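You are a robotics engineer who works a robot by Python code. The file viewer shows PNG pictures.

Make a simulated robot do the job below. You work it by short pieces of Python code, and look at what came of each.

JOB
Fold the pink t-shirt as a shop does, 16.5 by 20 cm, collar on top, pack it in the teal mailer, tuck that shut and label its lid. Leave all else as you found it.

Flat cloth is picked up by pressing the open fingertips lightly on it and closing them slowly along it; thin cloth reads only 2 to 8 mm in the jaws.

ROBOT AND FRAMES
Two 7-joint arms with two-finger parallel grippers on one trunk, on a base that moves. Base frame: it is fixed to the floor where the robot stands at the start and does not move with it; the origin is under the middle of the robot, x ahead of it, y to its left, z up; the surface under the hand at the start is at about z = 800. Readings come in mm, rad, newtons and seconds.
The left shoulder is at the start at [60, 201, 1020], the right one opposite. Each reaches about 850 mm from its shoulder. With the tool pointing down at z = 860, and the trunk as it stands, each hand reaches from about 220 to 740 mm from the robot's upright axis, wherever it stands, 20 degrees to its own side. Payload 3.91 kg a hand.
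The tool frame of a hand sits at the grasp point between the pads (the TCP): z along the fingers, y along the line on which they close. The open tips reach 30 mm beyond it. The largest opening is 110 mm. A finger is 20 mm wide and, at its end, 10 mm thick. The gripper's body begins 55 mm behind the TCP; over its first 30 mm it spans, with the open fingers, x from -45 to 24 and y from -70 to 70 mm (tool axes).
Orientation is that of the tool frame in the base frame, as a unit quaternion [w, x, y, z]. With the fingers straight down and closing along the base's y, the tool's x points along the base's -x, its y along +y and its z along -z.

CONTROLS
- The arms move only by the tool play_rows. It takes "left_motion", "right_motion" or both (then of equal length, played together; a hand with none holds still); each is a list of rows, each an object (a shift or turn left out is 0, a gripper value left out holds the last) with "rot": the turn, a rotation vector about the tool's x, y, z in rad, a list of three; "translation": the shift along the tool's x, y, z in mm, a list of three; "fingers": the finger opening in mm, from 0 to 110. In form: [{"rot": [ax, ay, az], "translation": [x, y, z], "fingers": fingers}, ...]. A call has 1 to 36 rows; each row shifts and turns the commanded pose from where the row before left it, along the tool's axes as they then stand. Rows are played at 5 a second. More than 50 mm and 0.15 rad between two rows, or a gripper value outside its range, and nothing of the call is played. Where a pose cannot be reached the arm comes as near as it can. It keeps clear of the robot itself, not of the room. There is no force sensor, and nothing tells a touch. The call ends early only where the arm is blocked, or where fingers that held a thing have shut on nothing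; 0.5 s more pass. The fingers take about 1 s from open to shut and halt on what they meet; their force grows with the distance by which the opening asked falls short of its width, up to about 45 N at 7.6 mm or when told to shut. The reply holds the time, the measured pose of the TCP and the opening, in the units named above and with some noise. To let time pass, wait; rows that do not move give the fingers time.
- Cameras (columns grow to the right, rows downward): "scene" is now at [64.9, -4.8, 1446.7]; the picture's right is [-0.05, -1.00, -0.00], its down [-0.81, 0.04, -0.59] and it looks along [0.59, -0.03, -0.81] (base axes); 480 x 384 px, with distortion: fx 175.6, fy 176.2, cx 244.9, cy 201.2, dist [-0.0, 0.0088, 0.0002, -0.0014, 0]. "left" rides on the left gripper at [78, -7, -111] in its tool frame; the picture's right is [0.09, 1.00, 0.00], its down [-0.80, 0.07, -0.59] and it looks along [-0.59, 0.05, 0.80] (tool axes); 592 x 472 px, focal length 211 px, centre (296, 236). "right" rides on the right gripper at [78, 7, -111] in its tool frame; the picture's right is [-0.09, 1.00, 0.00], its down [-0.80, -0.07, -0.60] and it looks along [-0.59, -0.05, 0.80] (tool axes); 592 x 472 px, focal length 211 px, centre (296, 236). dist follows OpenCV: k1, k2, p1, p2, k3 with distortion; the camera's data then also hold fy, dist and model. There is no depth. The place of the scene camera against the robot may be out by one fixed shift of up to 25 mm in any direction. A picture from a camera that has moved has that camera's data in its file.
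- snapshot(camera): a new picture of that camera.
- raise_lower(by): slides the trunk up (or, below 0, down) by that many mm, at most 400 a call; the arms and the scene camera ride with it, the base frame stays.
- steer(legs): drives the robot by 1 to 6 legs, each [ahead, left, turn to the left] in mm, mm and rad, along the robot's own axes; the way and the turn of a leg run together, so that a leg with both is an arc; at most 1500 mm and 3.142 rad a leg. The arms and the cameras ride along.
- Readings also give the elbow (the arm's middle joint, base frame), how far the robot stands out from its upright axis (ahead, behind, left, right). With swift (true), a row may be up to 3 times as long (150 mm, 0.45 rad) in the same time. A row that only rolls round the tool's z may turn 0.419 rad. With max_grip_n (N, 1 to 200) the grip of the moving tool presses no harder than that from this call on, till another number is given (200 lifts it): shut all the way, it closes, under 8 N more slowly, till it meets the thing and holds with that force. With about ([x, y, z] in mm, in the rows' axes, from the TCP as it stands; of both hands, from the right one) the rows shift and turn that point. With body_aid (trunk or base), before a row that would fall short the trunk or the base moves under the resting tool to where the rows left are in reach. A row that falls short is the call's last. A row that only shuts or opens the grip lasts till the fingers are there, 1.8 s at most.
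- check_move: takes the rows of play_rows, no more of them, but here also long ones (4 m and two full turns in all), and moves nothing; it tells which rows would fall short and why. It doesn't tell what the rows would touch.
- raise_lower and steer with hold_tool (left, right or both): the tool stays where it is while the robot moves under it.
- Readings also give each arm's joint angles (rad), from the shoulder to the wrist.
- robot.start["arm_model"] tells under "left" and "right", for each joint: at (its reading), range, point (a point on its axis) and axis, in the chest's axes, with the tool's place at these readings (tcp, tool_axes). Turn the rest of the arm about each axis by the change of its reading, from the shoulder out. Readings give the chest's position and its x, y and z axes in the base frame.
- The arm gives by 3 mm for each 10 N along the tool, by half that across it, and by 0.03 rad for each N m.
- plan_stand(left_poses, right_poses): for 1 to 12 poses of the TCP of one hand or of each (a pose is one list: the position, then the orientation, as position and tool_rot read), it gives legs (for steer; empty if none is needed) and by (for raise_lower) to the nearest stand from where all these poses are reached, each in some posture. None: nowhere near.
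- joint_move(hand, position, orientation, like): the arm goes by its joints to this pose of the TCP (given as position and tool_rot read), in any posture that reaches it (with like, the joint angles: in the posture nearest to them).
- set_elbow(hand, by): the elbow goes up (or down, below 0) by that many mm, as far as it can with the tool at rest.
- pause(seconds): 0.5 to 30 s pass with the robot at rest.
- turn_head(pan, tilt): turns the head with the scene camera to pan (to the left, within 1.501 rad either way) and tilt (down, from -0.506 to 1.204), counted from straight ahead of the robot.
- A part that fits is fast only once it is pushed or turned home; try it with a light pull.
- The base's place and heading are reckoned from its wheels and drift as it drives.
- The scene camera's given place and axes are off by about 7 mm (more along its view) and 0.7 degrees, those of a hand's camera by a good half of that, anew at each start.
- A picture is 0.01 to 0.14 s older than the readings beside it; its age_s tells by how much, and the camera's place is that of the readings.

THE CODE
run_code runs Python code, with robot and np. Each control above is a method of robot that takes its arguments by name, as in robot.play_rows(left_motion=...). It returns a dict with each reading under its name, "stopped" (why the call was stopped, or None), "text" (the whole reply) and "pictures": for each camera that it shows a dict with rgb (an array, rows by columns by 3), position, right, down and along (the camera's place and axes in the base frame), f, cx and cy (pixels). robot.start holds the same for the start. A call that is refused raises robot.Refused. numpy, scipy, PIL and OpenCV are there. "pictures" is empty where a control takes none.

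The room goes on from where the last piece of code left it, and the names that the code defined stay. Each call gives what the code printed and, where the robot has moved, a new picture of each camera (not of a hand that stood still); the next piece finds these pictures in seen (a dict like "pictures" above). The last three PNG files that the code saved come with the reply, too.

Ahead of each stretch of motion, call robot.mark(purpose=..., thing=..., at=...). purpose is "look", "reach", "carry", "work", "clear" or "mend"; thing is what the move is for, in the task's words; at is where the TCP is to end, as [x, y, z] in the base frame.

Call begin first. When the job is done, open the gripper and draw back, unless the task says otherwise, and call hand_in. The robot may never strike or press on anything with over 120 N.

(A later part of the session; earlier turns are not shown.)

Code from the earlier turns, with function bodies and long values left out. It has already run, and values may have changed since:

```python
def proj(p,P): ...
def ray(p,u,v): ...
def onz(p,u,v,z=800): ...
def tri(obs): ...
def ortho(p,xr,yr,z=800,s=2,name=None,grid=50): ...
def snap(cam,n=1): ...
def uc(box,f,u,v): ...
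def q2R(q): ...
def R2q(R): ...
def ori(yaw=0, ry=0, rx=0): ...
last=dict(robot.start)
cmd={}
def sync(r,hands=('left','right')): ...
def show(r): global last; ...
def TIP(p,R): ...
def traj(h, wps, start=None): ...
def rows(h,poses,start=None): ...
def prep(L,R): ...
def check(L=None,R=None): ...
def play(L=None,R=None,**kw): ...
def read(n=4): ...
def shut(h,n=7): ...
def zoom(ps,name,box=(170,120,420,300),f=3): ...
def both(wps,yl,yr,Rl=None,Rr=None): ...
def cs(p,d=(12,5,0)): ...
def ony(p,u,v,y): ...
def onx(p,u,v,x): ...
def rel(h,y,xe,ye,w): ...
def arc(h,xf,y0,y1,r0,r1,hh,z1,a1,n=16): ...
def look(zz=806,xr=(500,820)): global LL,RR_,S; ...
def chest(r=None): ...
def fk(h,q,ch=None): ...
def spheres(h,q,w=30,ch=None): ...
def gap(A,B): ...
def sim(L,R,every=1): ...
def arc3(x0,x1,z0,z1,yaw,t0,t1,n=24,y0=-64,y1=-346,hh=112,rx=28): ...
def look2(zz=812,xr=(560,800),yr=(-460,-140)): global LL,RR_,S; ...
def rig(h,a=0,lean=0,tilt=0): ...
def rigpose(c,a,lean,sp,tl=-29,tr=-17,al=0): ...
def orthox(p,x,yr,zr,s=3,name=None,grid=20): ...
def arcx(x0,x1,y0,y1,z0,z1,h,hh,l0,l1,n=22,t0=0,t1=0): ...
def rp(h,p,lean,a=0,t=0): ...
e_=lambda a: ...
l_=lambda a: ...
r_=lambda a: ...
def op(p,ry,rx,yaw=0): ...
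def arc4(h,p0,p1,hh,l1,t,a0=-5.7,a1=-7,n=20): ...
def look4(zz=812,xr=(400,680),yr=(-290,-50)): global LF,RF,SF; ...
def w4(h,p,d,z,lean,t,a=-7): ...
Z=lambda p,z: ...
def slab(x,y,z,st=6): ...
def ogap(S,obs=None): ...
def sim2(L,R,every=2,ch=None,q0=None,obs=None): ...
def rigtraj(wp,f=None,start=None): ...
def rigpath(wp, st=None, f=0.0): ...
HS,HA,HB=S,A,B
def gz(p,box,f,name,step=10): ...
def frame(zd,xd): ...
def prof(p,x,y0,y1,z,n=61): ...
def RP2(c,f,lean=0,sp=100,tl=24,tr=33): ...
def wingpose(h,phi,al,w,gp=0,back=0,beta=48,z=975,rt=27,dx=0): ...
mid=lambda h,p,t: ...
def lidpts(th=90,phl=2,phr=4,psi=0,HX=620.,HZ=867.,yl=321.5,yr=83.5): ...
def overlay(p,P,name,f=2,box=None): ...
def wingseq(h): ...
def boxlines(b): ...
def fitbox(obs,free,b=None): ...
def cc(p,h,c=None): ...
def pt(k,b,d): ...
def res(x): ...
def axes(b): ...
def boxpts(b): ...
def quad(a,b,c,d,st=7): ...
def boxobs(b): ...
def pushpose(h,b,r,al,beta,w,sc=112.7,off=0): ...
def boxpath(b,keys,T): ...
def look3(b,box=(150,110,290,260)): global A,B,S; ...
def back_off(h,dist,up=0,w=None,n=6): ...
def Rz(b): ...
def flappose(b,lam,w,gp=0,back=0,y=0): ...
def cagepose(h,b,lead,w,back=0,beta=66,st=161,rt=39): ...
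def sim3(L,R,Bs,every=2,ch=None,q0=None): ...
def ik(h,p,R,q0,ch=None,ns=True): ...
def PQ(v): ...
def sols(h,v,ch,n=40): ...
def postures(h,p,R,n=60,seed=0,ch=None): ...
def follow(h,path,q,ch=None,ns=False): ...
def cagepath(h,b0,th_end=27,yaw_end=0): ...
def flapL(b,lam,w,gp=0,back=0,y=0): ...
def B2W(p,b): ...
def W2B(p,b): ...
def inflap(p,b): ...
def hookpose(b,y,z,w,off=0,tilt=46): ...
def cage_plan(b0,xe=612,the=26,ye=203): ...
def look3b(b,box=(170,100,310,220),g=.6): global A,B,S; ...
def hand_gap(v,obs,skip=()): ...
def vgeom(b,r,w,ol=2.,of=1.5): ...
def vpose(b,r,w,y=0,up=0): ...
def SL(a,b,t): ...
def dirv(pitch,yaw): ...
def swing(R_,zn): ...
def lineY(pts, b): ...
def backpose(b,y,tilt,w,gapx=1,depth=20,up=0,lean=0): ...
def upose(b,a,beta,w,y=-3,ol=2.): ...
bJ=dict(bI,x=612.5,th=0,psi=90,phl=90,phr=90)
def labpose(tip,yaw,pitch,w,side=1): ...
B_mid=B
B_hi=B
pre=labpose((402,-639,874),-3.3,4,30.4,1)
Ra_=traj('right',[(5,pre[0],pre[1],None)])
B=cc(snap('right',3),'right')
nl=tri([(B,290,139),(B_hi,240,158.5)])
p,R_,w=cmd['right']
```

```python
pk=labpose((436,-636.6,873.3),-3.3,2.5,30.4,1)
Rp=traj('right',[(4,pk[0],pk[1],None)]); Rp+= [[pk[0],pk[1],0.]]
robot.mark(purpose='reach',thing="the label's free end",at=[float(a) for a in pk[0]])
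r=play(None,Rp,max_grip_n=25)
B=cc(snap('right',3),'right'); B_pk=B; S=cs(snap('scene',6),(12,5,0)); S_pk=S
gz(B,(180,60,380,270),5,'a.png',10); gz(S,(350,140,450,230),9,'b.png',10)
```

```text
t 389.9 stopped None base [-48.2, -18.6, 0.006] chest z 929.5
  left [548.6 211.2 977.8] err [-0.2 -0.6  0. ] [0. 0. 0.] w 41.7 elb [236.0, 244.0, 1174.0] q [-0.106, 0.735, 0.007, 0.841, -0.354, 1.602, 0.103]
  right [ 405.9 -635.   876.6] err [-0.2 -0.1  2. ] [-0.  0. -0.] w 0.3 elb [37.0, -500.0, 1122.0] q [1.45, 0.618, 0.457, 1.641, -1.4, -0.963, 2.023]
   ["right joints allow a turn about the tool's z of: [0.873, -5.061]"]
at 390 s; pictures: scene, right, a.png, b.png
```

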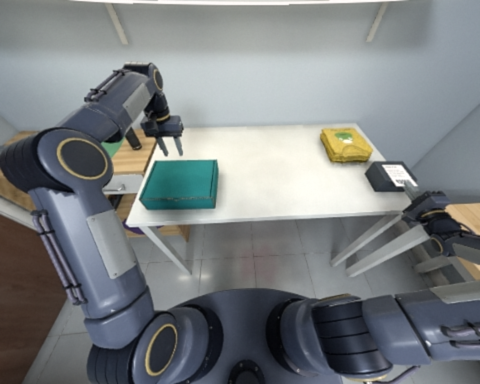

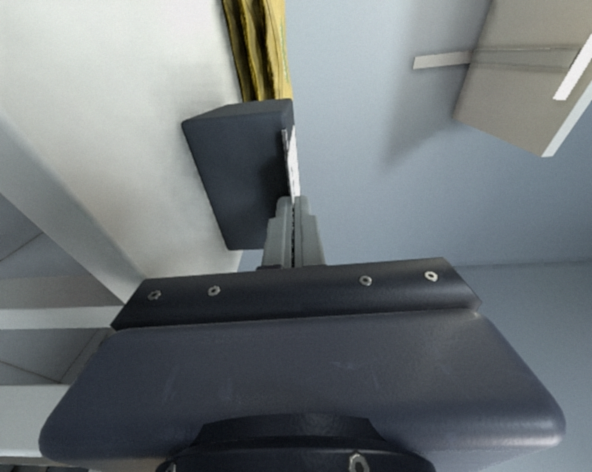

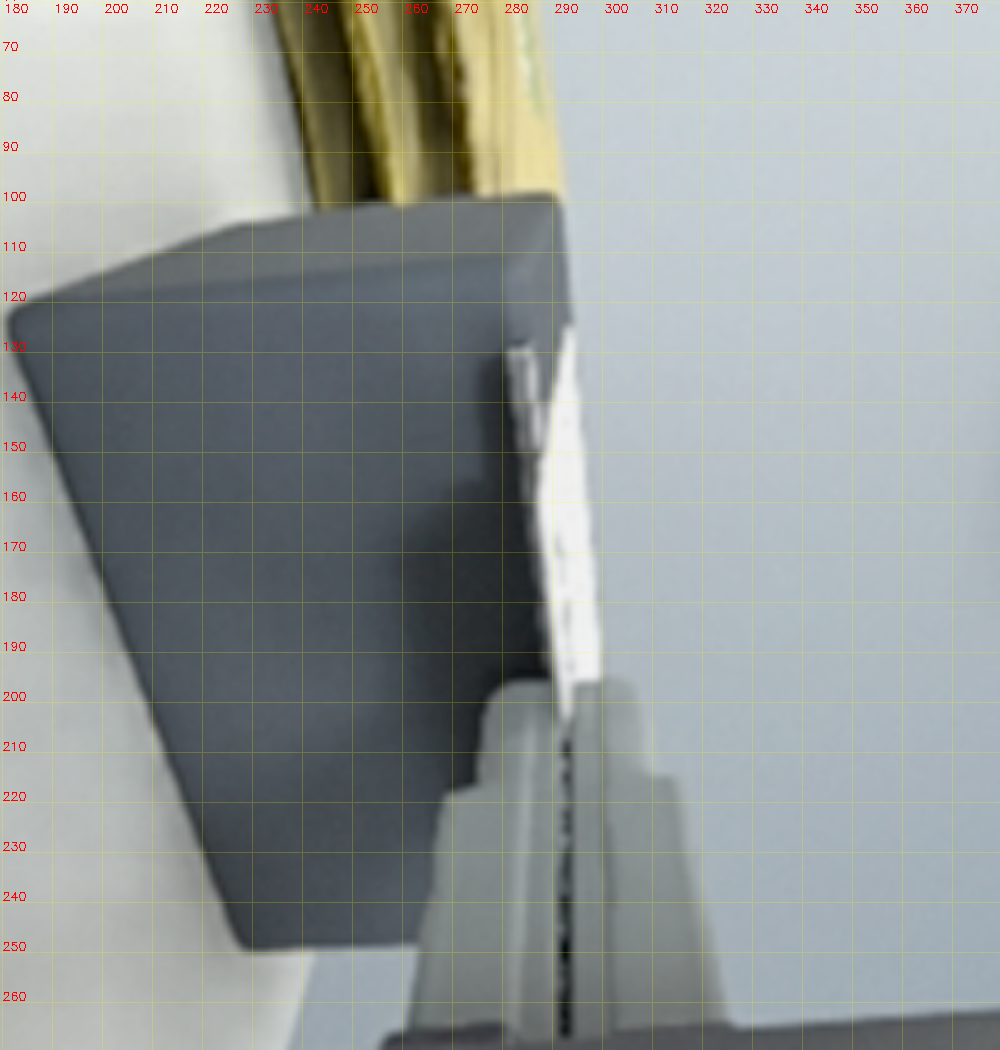

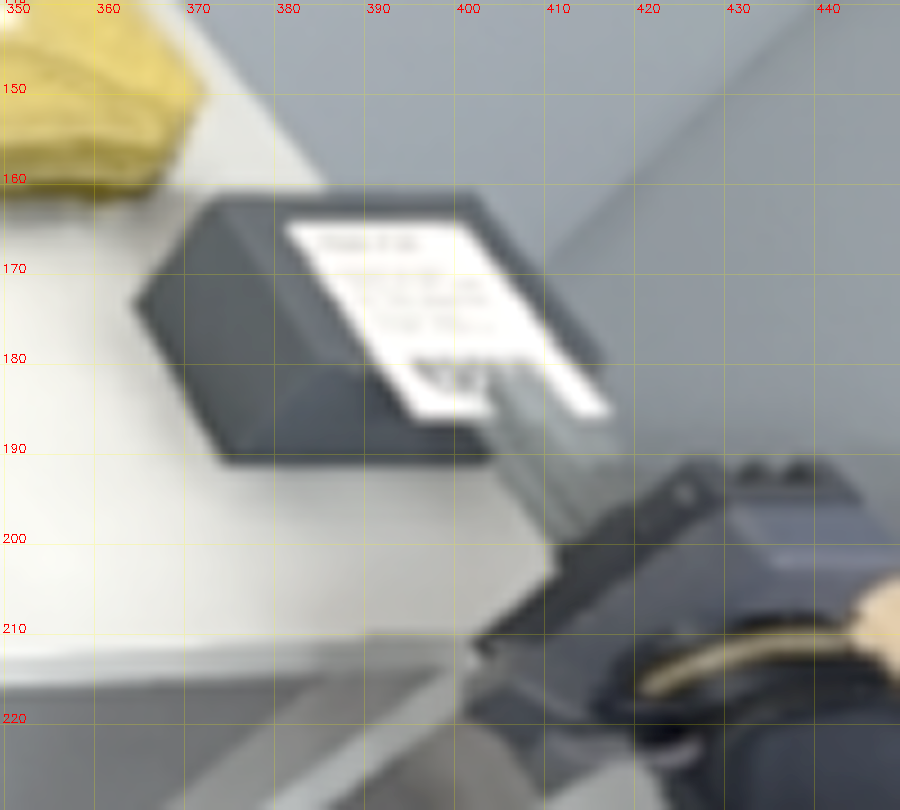

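```python
p1=labpose((430,-636.2,885),-3.3,3.5,0,1)
robot.mark(purpose='work',thing="peel the label off its dispenser",at=[float(a) for a in p1[0]])
r=play(None,traj('right',[(4,p1[0],p1[1],0)]))
B=cc(snap('right',3),'right'); S=cs(snap('scene',6),(12,5,0))
gz(B,(160,60,380,270),5,'a.png',10); gz(S,(350,140,450,230),9,'b.png',10)
print(onz(B_pk,181,123,800).round(1),onz(B_pk,227,249,800).round(1))
```

```text
t 391.2 stopped None base [-48.2, -18.6, 0.006] chest z 929.5
  left [548.7 211.1 977.9] err [-0.1 -0.7  0.1] [0. 0. 0.] w 41.7 elb [236.0, 244.0, 1174.0] q [-0.106, 0.735, 0.007, 0.841, -0.354, 1.602, 0.103]
  right [ 400.2 -635.   887.1] err [ 0.1 -0.5  0.3] [ 0. -0.  0.] w 0.3 elb [34.0, -491.0, 1135.0] q [1.456, 0.571, 0.45, 1.656, -1.419, -0.951, 2.075]
   ["right joints allow a turn about the tool's z of: [0.873, -5.061]"]
[ 462.7 -579.8  800. ] [ 454.2 -694.6  800. ]
at 391 s; pictures: scene, right, a.png, b.png
```

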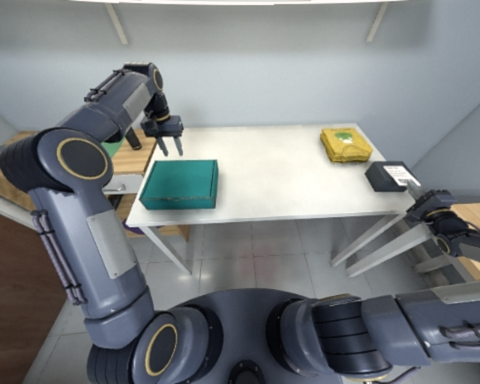

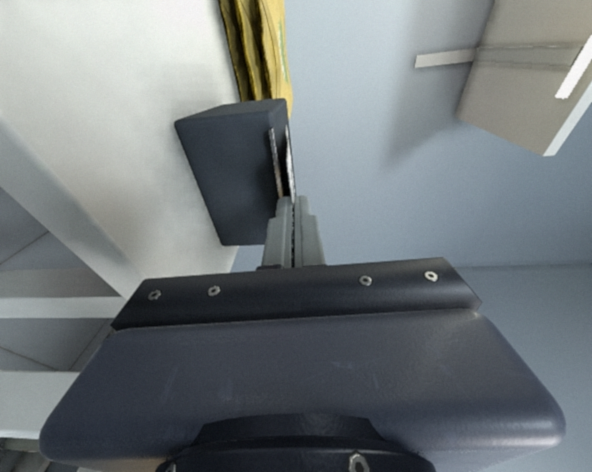

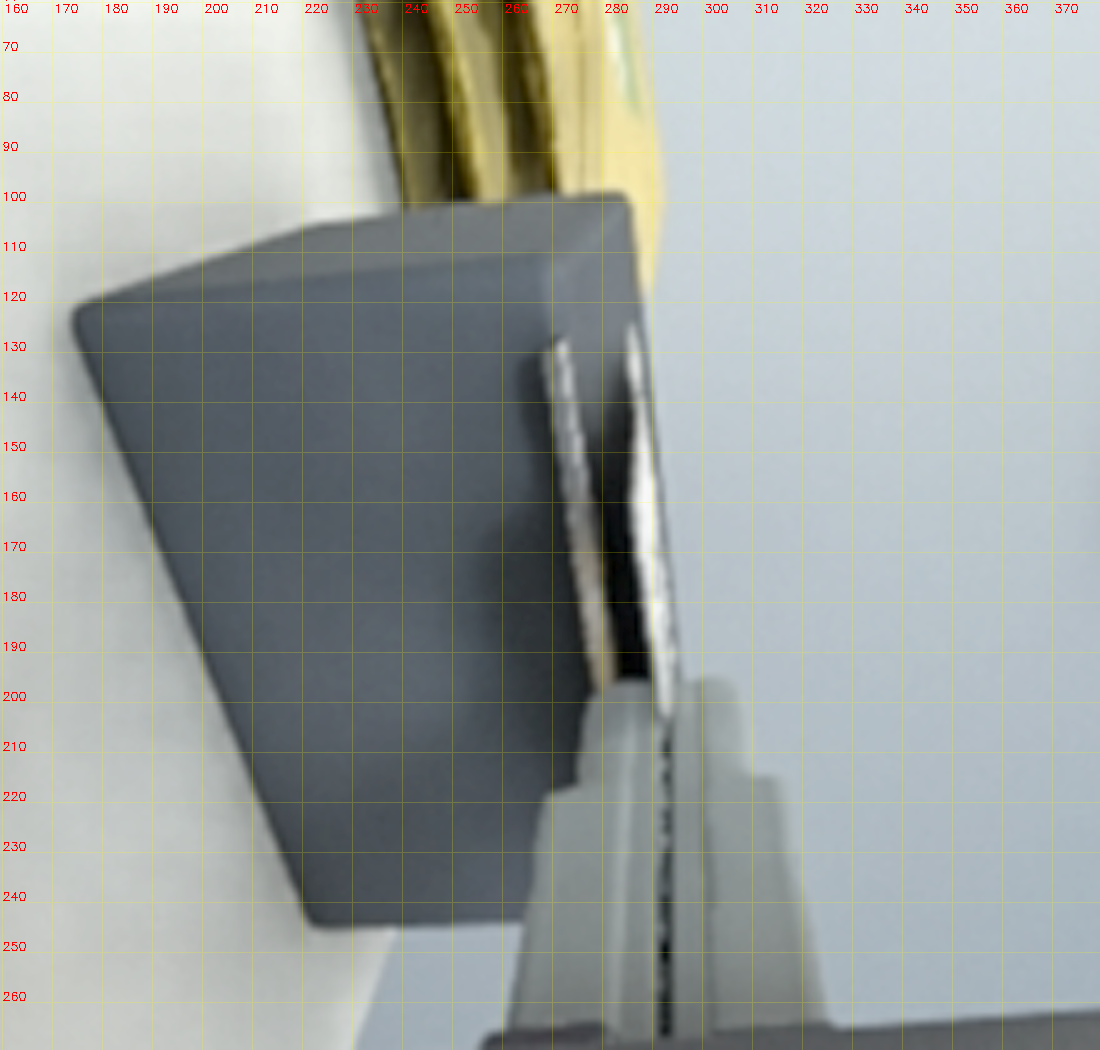

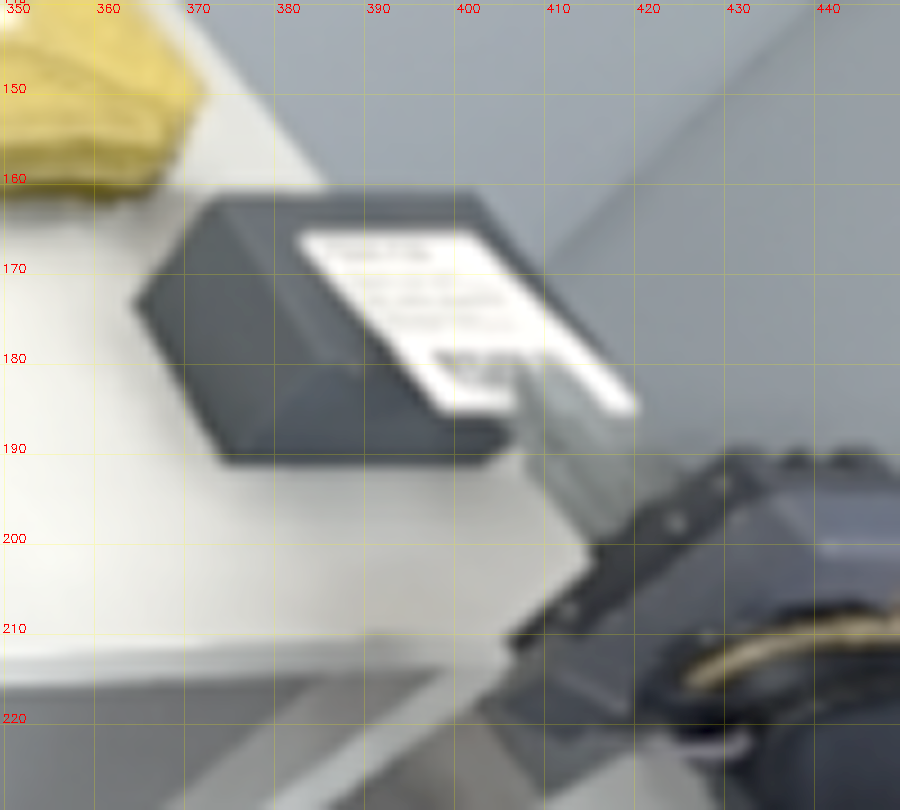

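```python
p2=labpose((432,-615,945),-3,2,0,1)
robot.mark(purpose='carry',thing="the label, to the mailer's lid",at=[438,203,890])
r=play(None,traj('right',[(2,labpose((427,-635,905),-3.3,3,0,1)[0],p1[1],0),(3,p2[0],p2[1],0)]))
B=cc(snap('right',3),'right'); S=cs(snap('scene',6),(12,5,0))
gz(B,(160,60,380,270),5,'a.png',10); gz(S,(350,120,450,220),9,'b.png',10)
```

```text
t 392.7 stopped None base [-48.2, -18.6, 0.006] chest z 929.5
  left [548.7 211.2 977.8] err [-0.1 -0.6  0. ] [0. 0. 0.] w 41.7 elb [236.0, 244.0, 1173.0] q [-0.106, 0.735, 0.007, 0.841, -0.354, 1.602, 0.103]
  right [ 402.1 -613.5  946.2] err [ 0.  -0.1  0.2] [-0.  0. -0.] w 0.3 elb [29.0, -456.0, 1174.0] q [1.456, 0.415, 0.475, 1.73, -1.381, -0.953, 2.138]
   ["right joints allow a turn about the tool's z of: [0.873, -5.061]"]
at 393 s; pictures: scene, right, a.png, b.png
```

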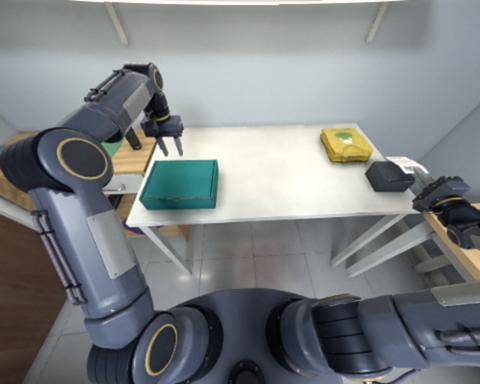

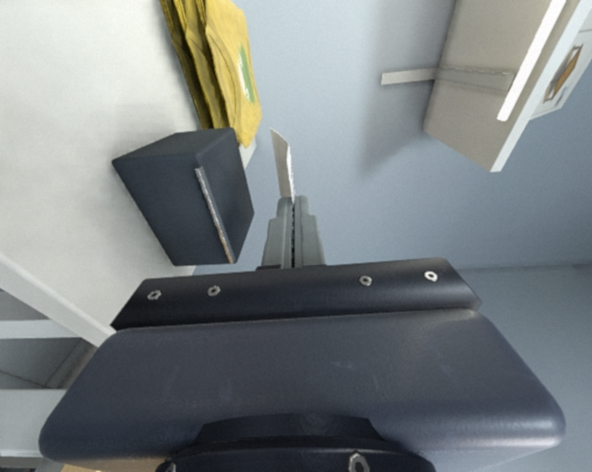

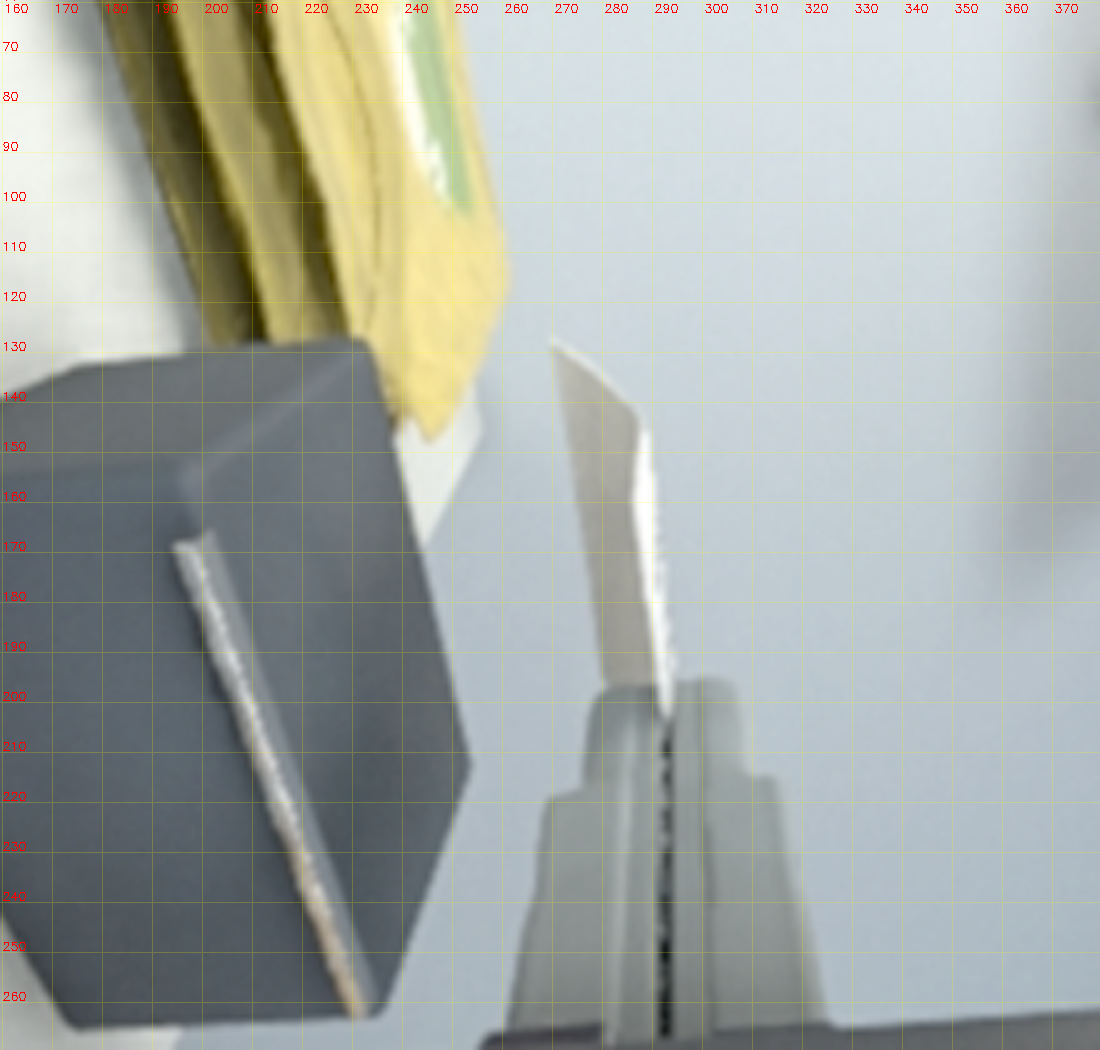

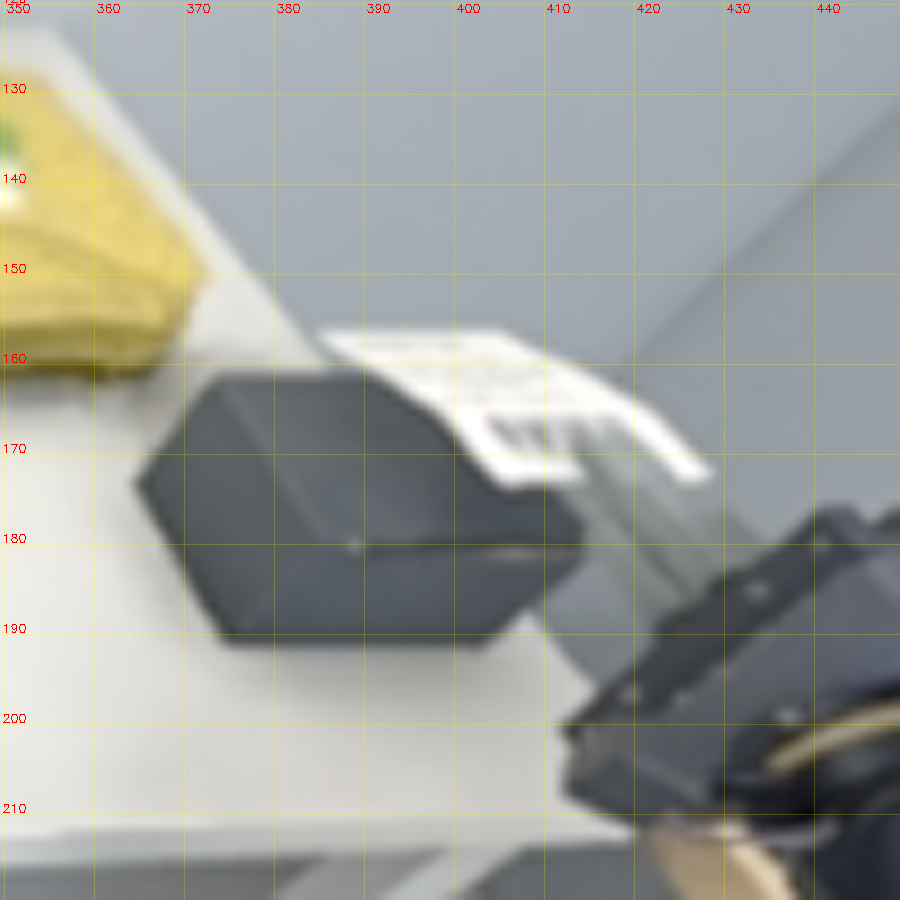

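```python
def intool(h,p_,u,v,xt):
    pm=np.array(last[h+'_position']); Rm=q2R(last[h+'_tool_rot']); o=Rm.inv().apply(p_['position']-pm); d=Rm.inv().apply(ray(p_,u,v)); return (o+d*(xt-o[0])/d[0]).round(1)
for u,v in[(269.5,127.5),(280,134),(287.5,143),(286,160)]: print(intool('right',B,u,v,39))
A=cc(snap('left',3),'left')
bK=fitbox([(A,'btR',178,213.5,1),(A,'btL',384.5,230.5,1),(B_mid,'bbR',546,129,.6),(B_mid,'btR',571,164,.6),(A,'ftL',482,1,.5)],['x','y','yaw'],bJ)
yw=bK['yaw']; cen=B2W([-100,0,2],bK); print(cen)
def lidtip(dx,z): 
    t=B2W([-100-45+dx,0,0],bK); t[2]=z; return t
p3=labpose(lidtip(4,922),yw,3,0,1)
Rc_=traj('right',[(4,labpose((470,-500,965),-3,3,0,1)[0],p2[1],0),(8,labpose((510,-200,965),-2,3,0,1)[0],None,0),(8,labpose((488,100,945),yw,3,0,1)[0],p3[1],0),(5,p3[0],p3[1],0)])
r=check(None,Rc_)
q=sim3([list(cmd['left'])]*len(Rc_),Rc_,[bK],3)
```

```text
[ 39.  -21.4 125.6]
[39.  -8.6 88. ]
[39.  -1.1 53. ]
[39.  -0.9 12.8]
{'x': 613.2, 'y': 200.2, 'yaw': -1.2, 'th': 0.0, 'phl': 90.0, 'phr': 90.0, 'psi': 90.0}
btR(0.3,-0.4) btL(-0.5,0.7) bbR(-1.2,-0.0) btR(-0.3,0.4) ftL(1.2,-0.6)
[513.2 202.3 871. ]
right 25 rows; max step 41.3 0.004
every row is in reach
0 (279, 'upper', 'upper') L (164, 'body', 'lid') (79, 'lid') R (437, 'upper', 'rwall') (656, 'front') e 0.0 0.0 [ 0.8 -0.4  1.6  0.1] [ 1.8 -1.3 -0.9  2.1] top 1231
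3 (279, 'upper', 'upper') L (164, 'body', 'lid') (79, 'lid') R (437, 'upper', 'rwall') (569, 'front') e 0.0 0.0 [ 0.8 -0.5  1.6  0.2] [ 2.  -1.  -0.8  1.8] top 1231
6 (279, 'upper', 'upper') L (164, 'body', 'lid') (79, 'lid') R (374, 'cam', 'front') (465, 'rwall') e 0.0 0.0 [ 0.8 -0.5  1.6  0.2] [ 2.2 -0.5 -0.8  1.4] top 1231
9 (279, 'upper', 'upper') L (164, 'body', 'lid') (79, 'lid') R (262, 'cam', 'front') (351, 'rwall') e 0.0 0.0 [ 0.8 -0.6  1.6  0.2] [ 2.3  0.  -1.   1. ] top 1231
12 (262, 'body', 'cam') L (164, 'body', 'lid') (79, 'lid') R (161, 'cam', 'rwall') (241, 'rwall') e 0.0 0.0 [ 0.8 -0.6  1.7  0.2] [ 2.3  0.4 -1.3  0.7] top 1231
15 (190, 'cam', 'cam') L (164, 'body', 'lid') (79, 'lid') R (90, 'cam', 'rwall') (130, 'rwall') e 0.0 0.0 [ 0.8 -0.6  1.7  0.2] [ 2.1  0.6 -1.6  0.6] top 1231
18 (105, 'upper', 'fore') L (164, 'body', 'lid') (79, 'lid') R (21, 'body', 'front') (64, 'rwall') e 0.0 0.0 [ 0.8 -0.6  1.7  0.2] [ 1.9  0.6 -1.7  0.4] top 1231
21 (60, 'upper', 'fore') L (164, 'body', 'lid') (79, 'lid') R (21, 'body', 'front') (53, 'lid') e 0.0 0.0 [ 0.8 -0.6  1.7  0.2] [ 1.6  0.5 -1.8  0.4] top 1231
24 (47, 'upper', 'fore') L (164, 'body', 'lid') (79, 'lid') R (26, 'body', 'front') (38, 'lid') e 0.0 0.0 [ 0.8 -0.6  1.7  0.2] [ 1.5  0.4 -1.8  0.3] top 1231
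at 393 s; pictures: scene
```

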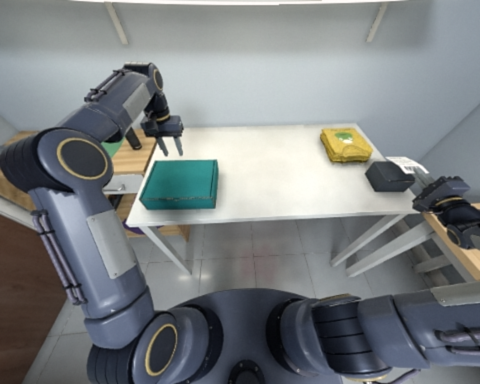

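```python
r=play(None,Rc_)
A=cc(snap('left',3),'left'); B=cc(snap('right',3),'right'); S=cs(snap('scene',6),(12,5,0))
TGT=[B2W([-100+a,c,2],bK) for a,c in[(-60,38),(60,38),(60,-38),(-60,-38),(-60,38)]]
ln=dict(rim=boxlines(bK)['rim'],lab=TGT)
overlay(A,ln,'a.png',2); overlay(B,ln,'b.png',2); overlay(S,ln,'c.png',6,(120,110,260,240))
```

```text
t 398.6 stopped None base [-48.2, -18.6, 0.006] chest z 929.5
  left [548.8 213.1 977.4] err [ 0.   1.3 -0.4] [0. 0. 0.] w 41.7 elb [236.0, 244.0, 1174.0] q [-0.108, 0.733, 0.009, 0.845, -0.354, 1.6, 0.105]
  right [444.3 204.  922.3] err [ 2.   0.1 -1.3] [-0. -0. -0.] w 0.3 elb [283.0, -72.0, 1064.0] q [-0.604, 1.347, 0.723, 1.456, 0.642, -1.719, 0.44]
   ["right joints allow a turn about the tool's z of: [3.316, -3.665]"]
at 399 s; pictures: scene, right, a.png, b.png, c.png
```

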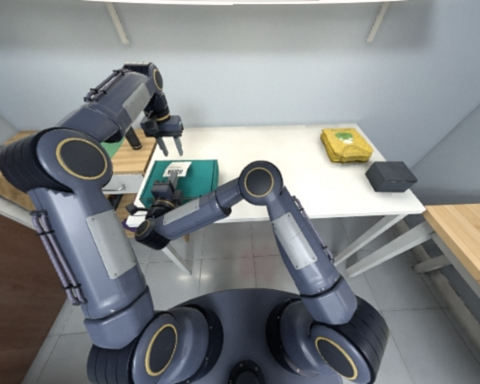

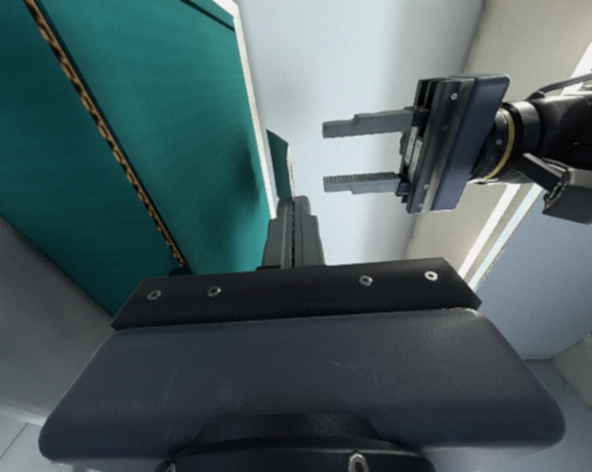

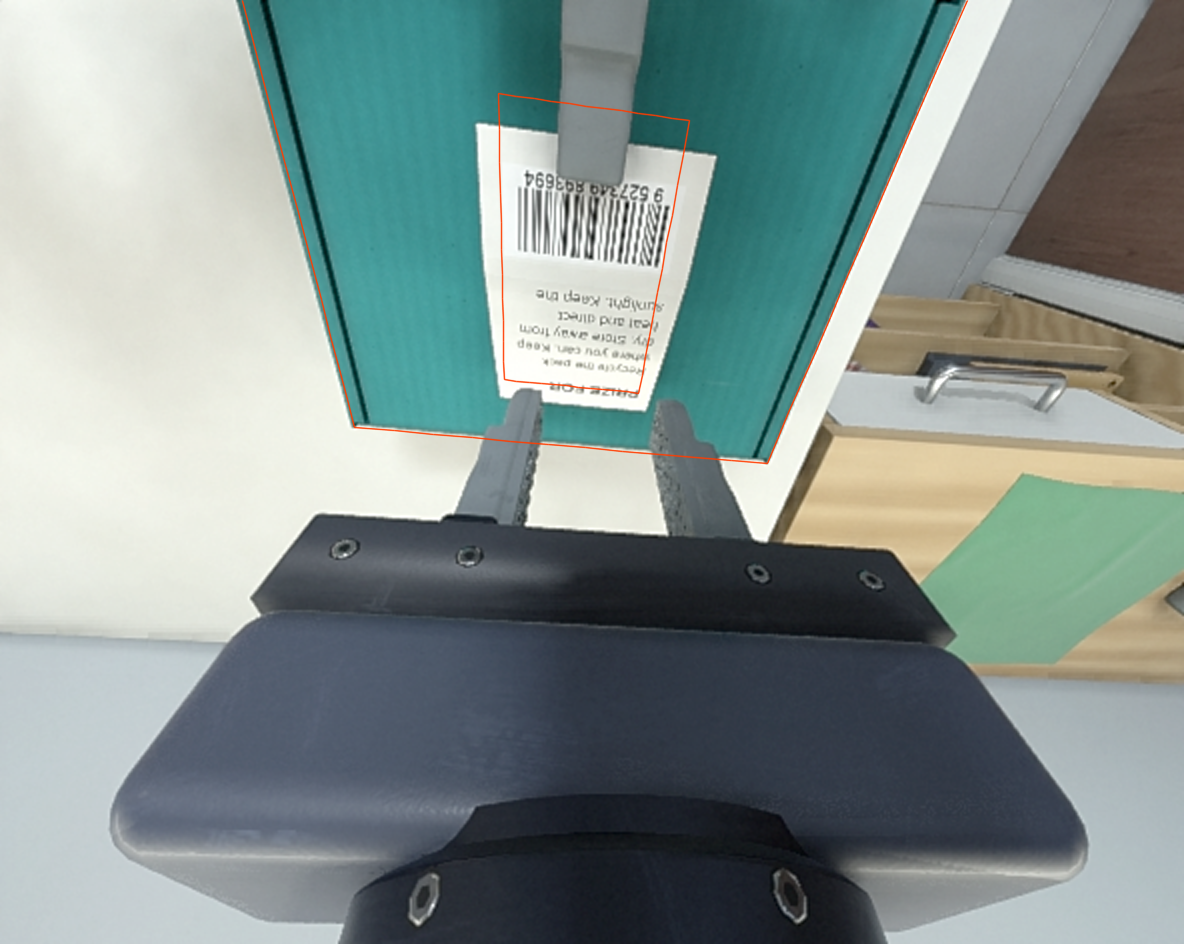

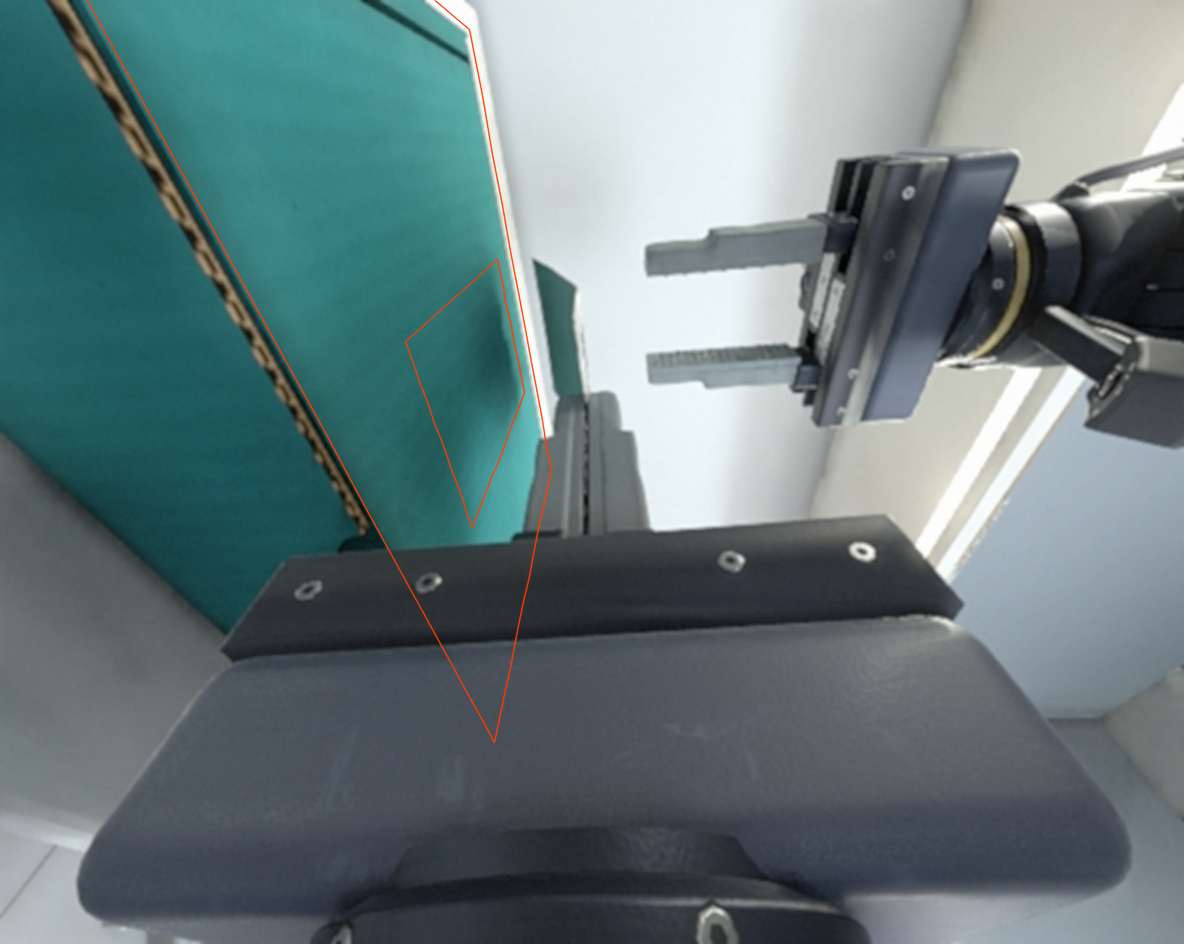

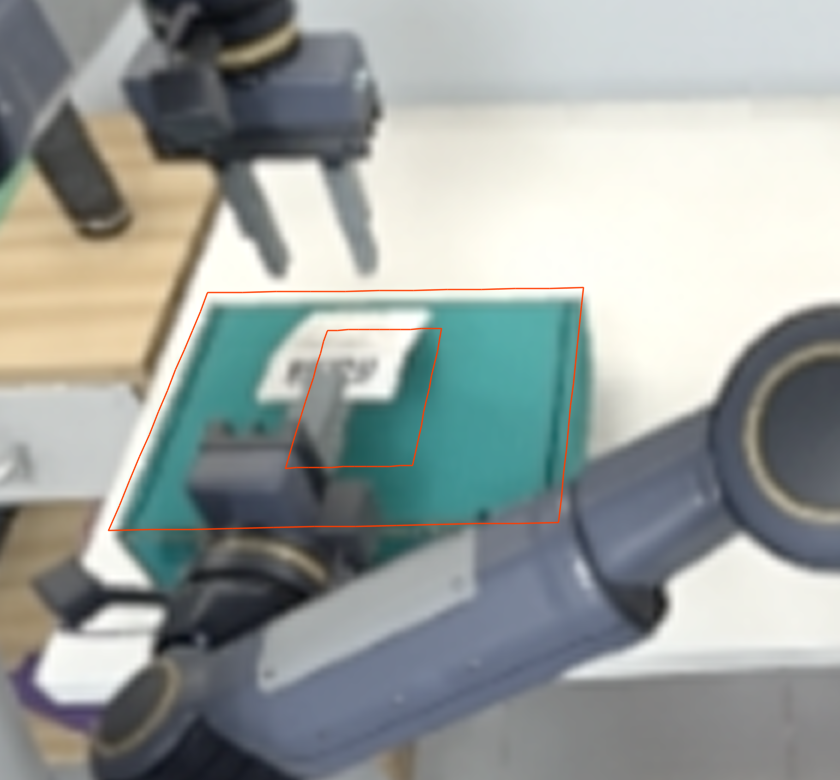

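```python
RDL=frame([0,0,-1],Rz(bK).apply([-1,0,0]))
def presspose(dx,z,w=42,dy=0):
    t=B2W([-100+dx,dy,0],bK); t[2]=z; return [TIP(t,RDL),RDL,w]
pa=labpose(lidtip(2.5,904),yw,5,0,1); pb=labpose(lidtip(-1.5,888),yw,8,0,1)
Rl=traj('right',[(3,pa[0],pa[1],0),(4,pb[0],pb[1],0)])
q0_=presspose(47,903); Ll=traj('left',[(7,q0_[0],q0_[1],None)])
r=check(Ll,Rl)
print([hand_gap(v,boxobs(bK)) for v in Rl[-2:]])
if 'every row' in r['text']:
    robot.mark(purpose='carry',thing="the label, onto the mailer's lid",at=[float(a) for a in pb[0]])
    r=play(Ll,Rl)
    A=cc(snap('left',3),'left'); B=cc(snap('right',3),'right')
    overlay(A,ln,'a.png',2); gz(B,(180,60,400,280),5,'b.png',10)
```

```text
left 7 rows; max step 6.8 0.003
right 7 rows; max step 6.3 0.013
every row is in reach
[{'body': (30.2, 'body', 'front'), 'finger': (7.4, 'f-r', 'lid')}, {'body': (31.4, 'body', 'front'), 'finger': (5.2, 'f-r', 'lid')}]
t 401.1 stopped None base [-48.2, -18.6, 0.006] chest z 929.5
  left [560.2 201.2 932.6] err [-0.  -0.1 -0.4] [ 0.  0. -0.] w 41.7 elb [249.0, 241.0, 1162.0] q [-0.096, 0.787, 0.007, 0.895, -0.354, 1.499, 0.112]
  right [439.2 203.8 891.7] err [ 2.2 -0.2 -0.5] [ 0. -0. -0.] w 0.3 elb [288.0, -70.0, 1052.0] q [-0.586, 1.382, 0.744, 1.463, 0.686, -1.707, 0.459]
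   ["left joints allow a turn about the tool's z of: [3.316, -3.142]", "right joints allow a turn about the tool's z of: [3.316, -3.665]"]
at 401 s; pictures: scene, right, left, a.png, b.png
```

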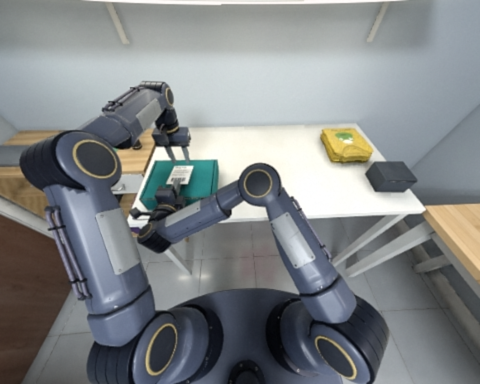

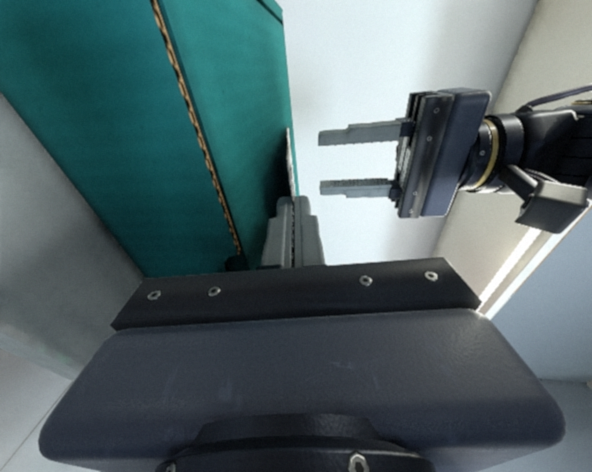

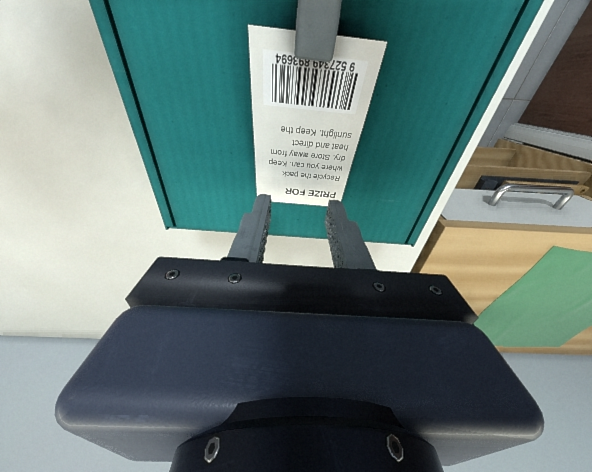

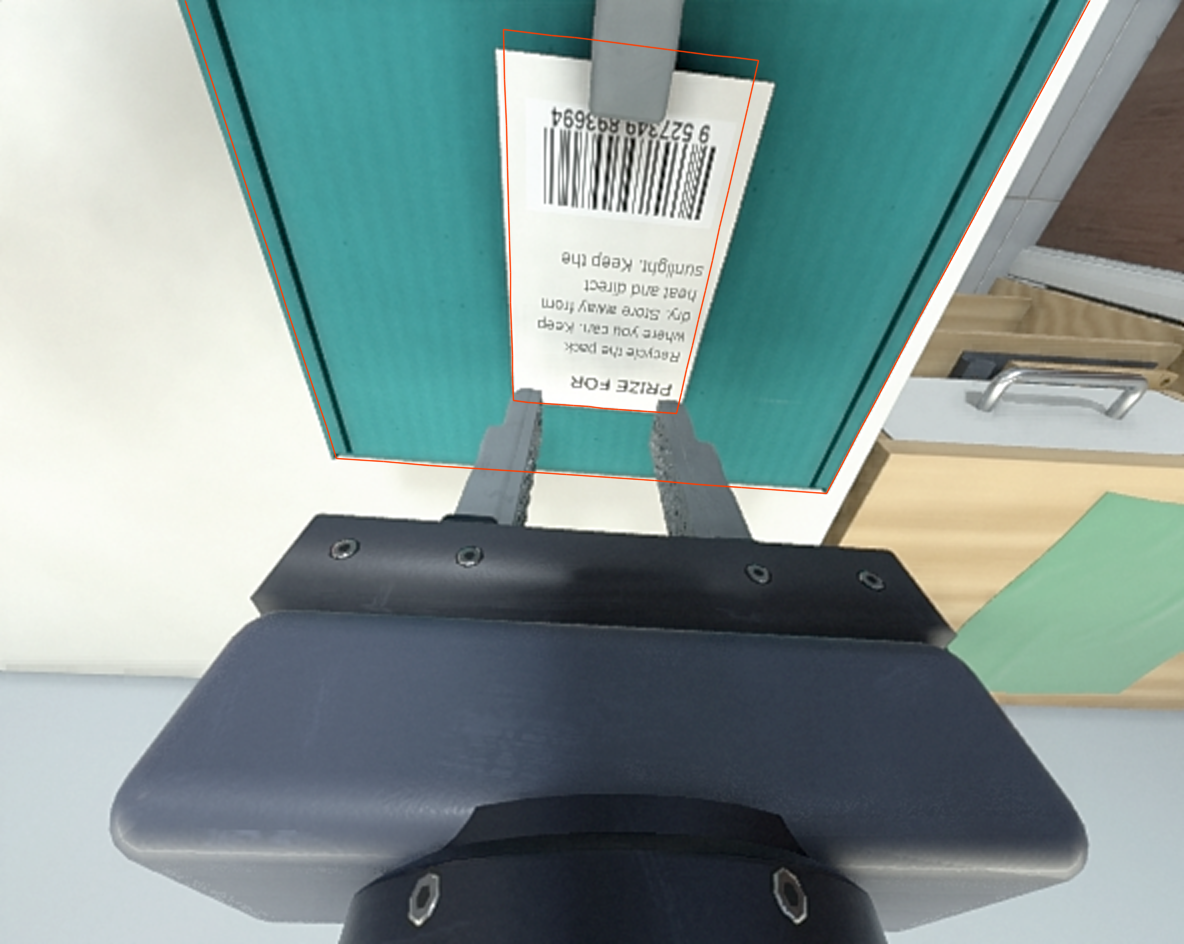

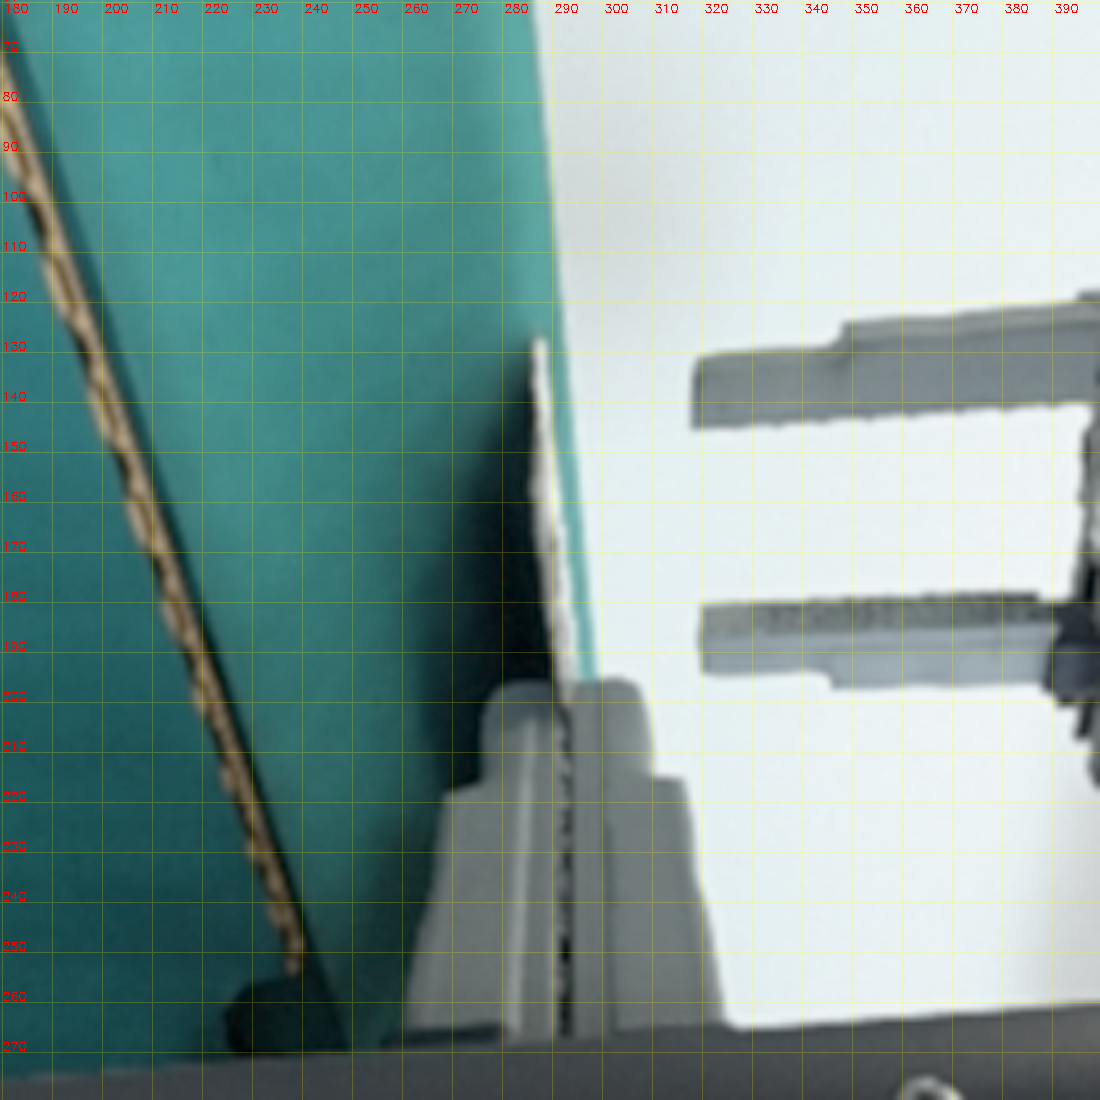

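```python
q1_=presspose(47,876); q2_=presspose(47,869.5)
robot.mark(purpose='work',thing="press the label onto the lid",at=[float(a) for a in q2_[0]])
r=play(traj('left',[(3,q1_[0],q1_[1],None),(2,q2_[0],q2_[1],None)]),None)
A=cc(snap('left',3),'left'); B=cc(snap('right',3),'right')
overlay(A,ln,'a.png',2); gz(B,(180,60,400,280),5,'b.png',10)
```

```text
t 402.2 stopped None base [-48.2, -18.6, 0.006] chest z 929.6
  left [559.8 200.6 901.7] err [-0.4 -0.7  2.2] [ 0.  0. -0.] w 41.7 elb [253.0, 243.0, 1158.0] q [-0.08, 0.799, 0.003, 0.97, -0.356, 1.412, 0.124]
  right [439.2 203.8 891.8] err [ 2.2 -0.2 -0.4] [ 0. -0. -0.] w 0.3 elb [288.0, -70.0, 1052.0] q [-0.586, 1.384, 0.744, 1.463, 0.686, -1.707, 0.459]
   ["left joints allow a turn about the tool's z of: [3.316, -3.142]"]
at 402 s; pictures: scene, left, a.png, b.png
```

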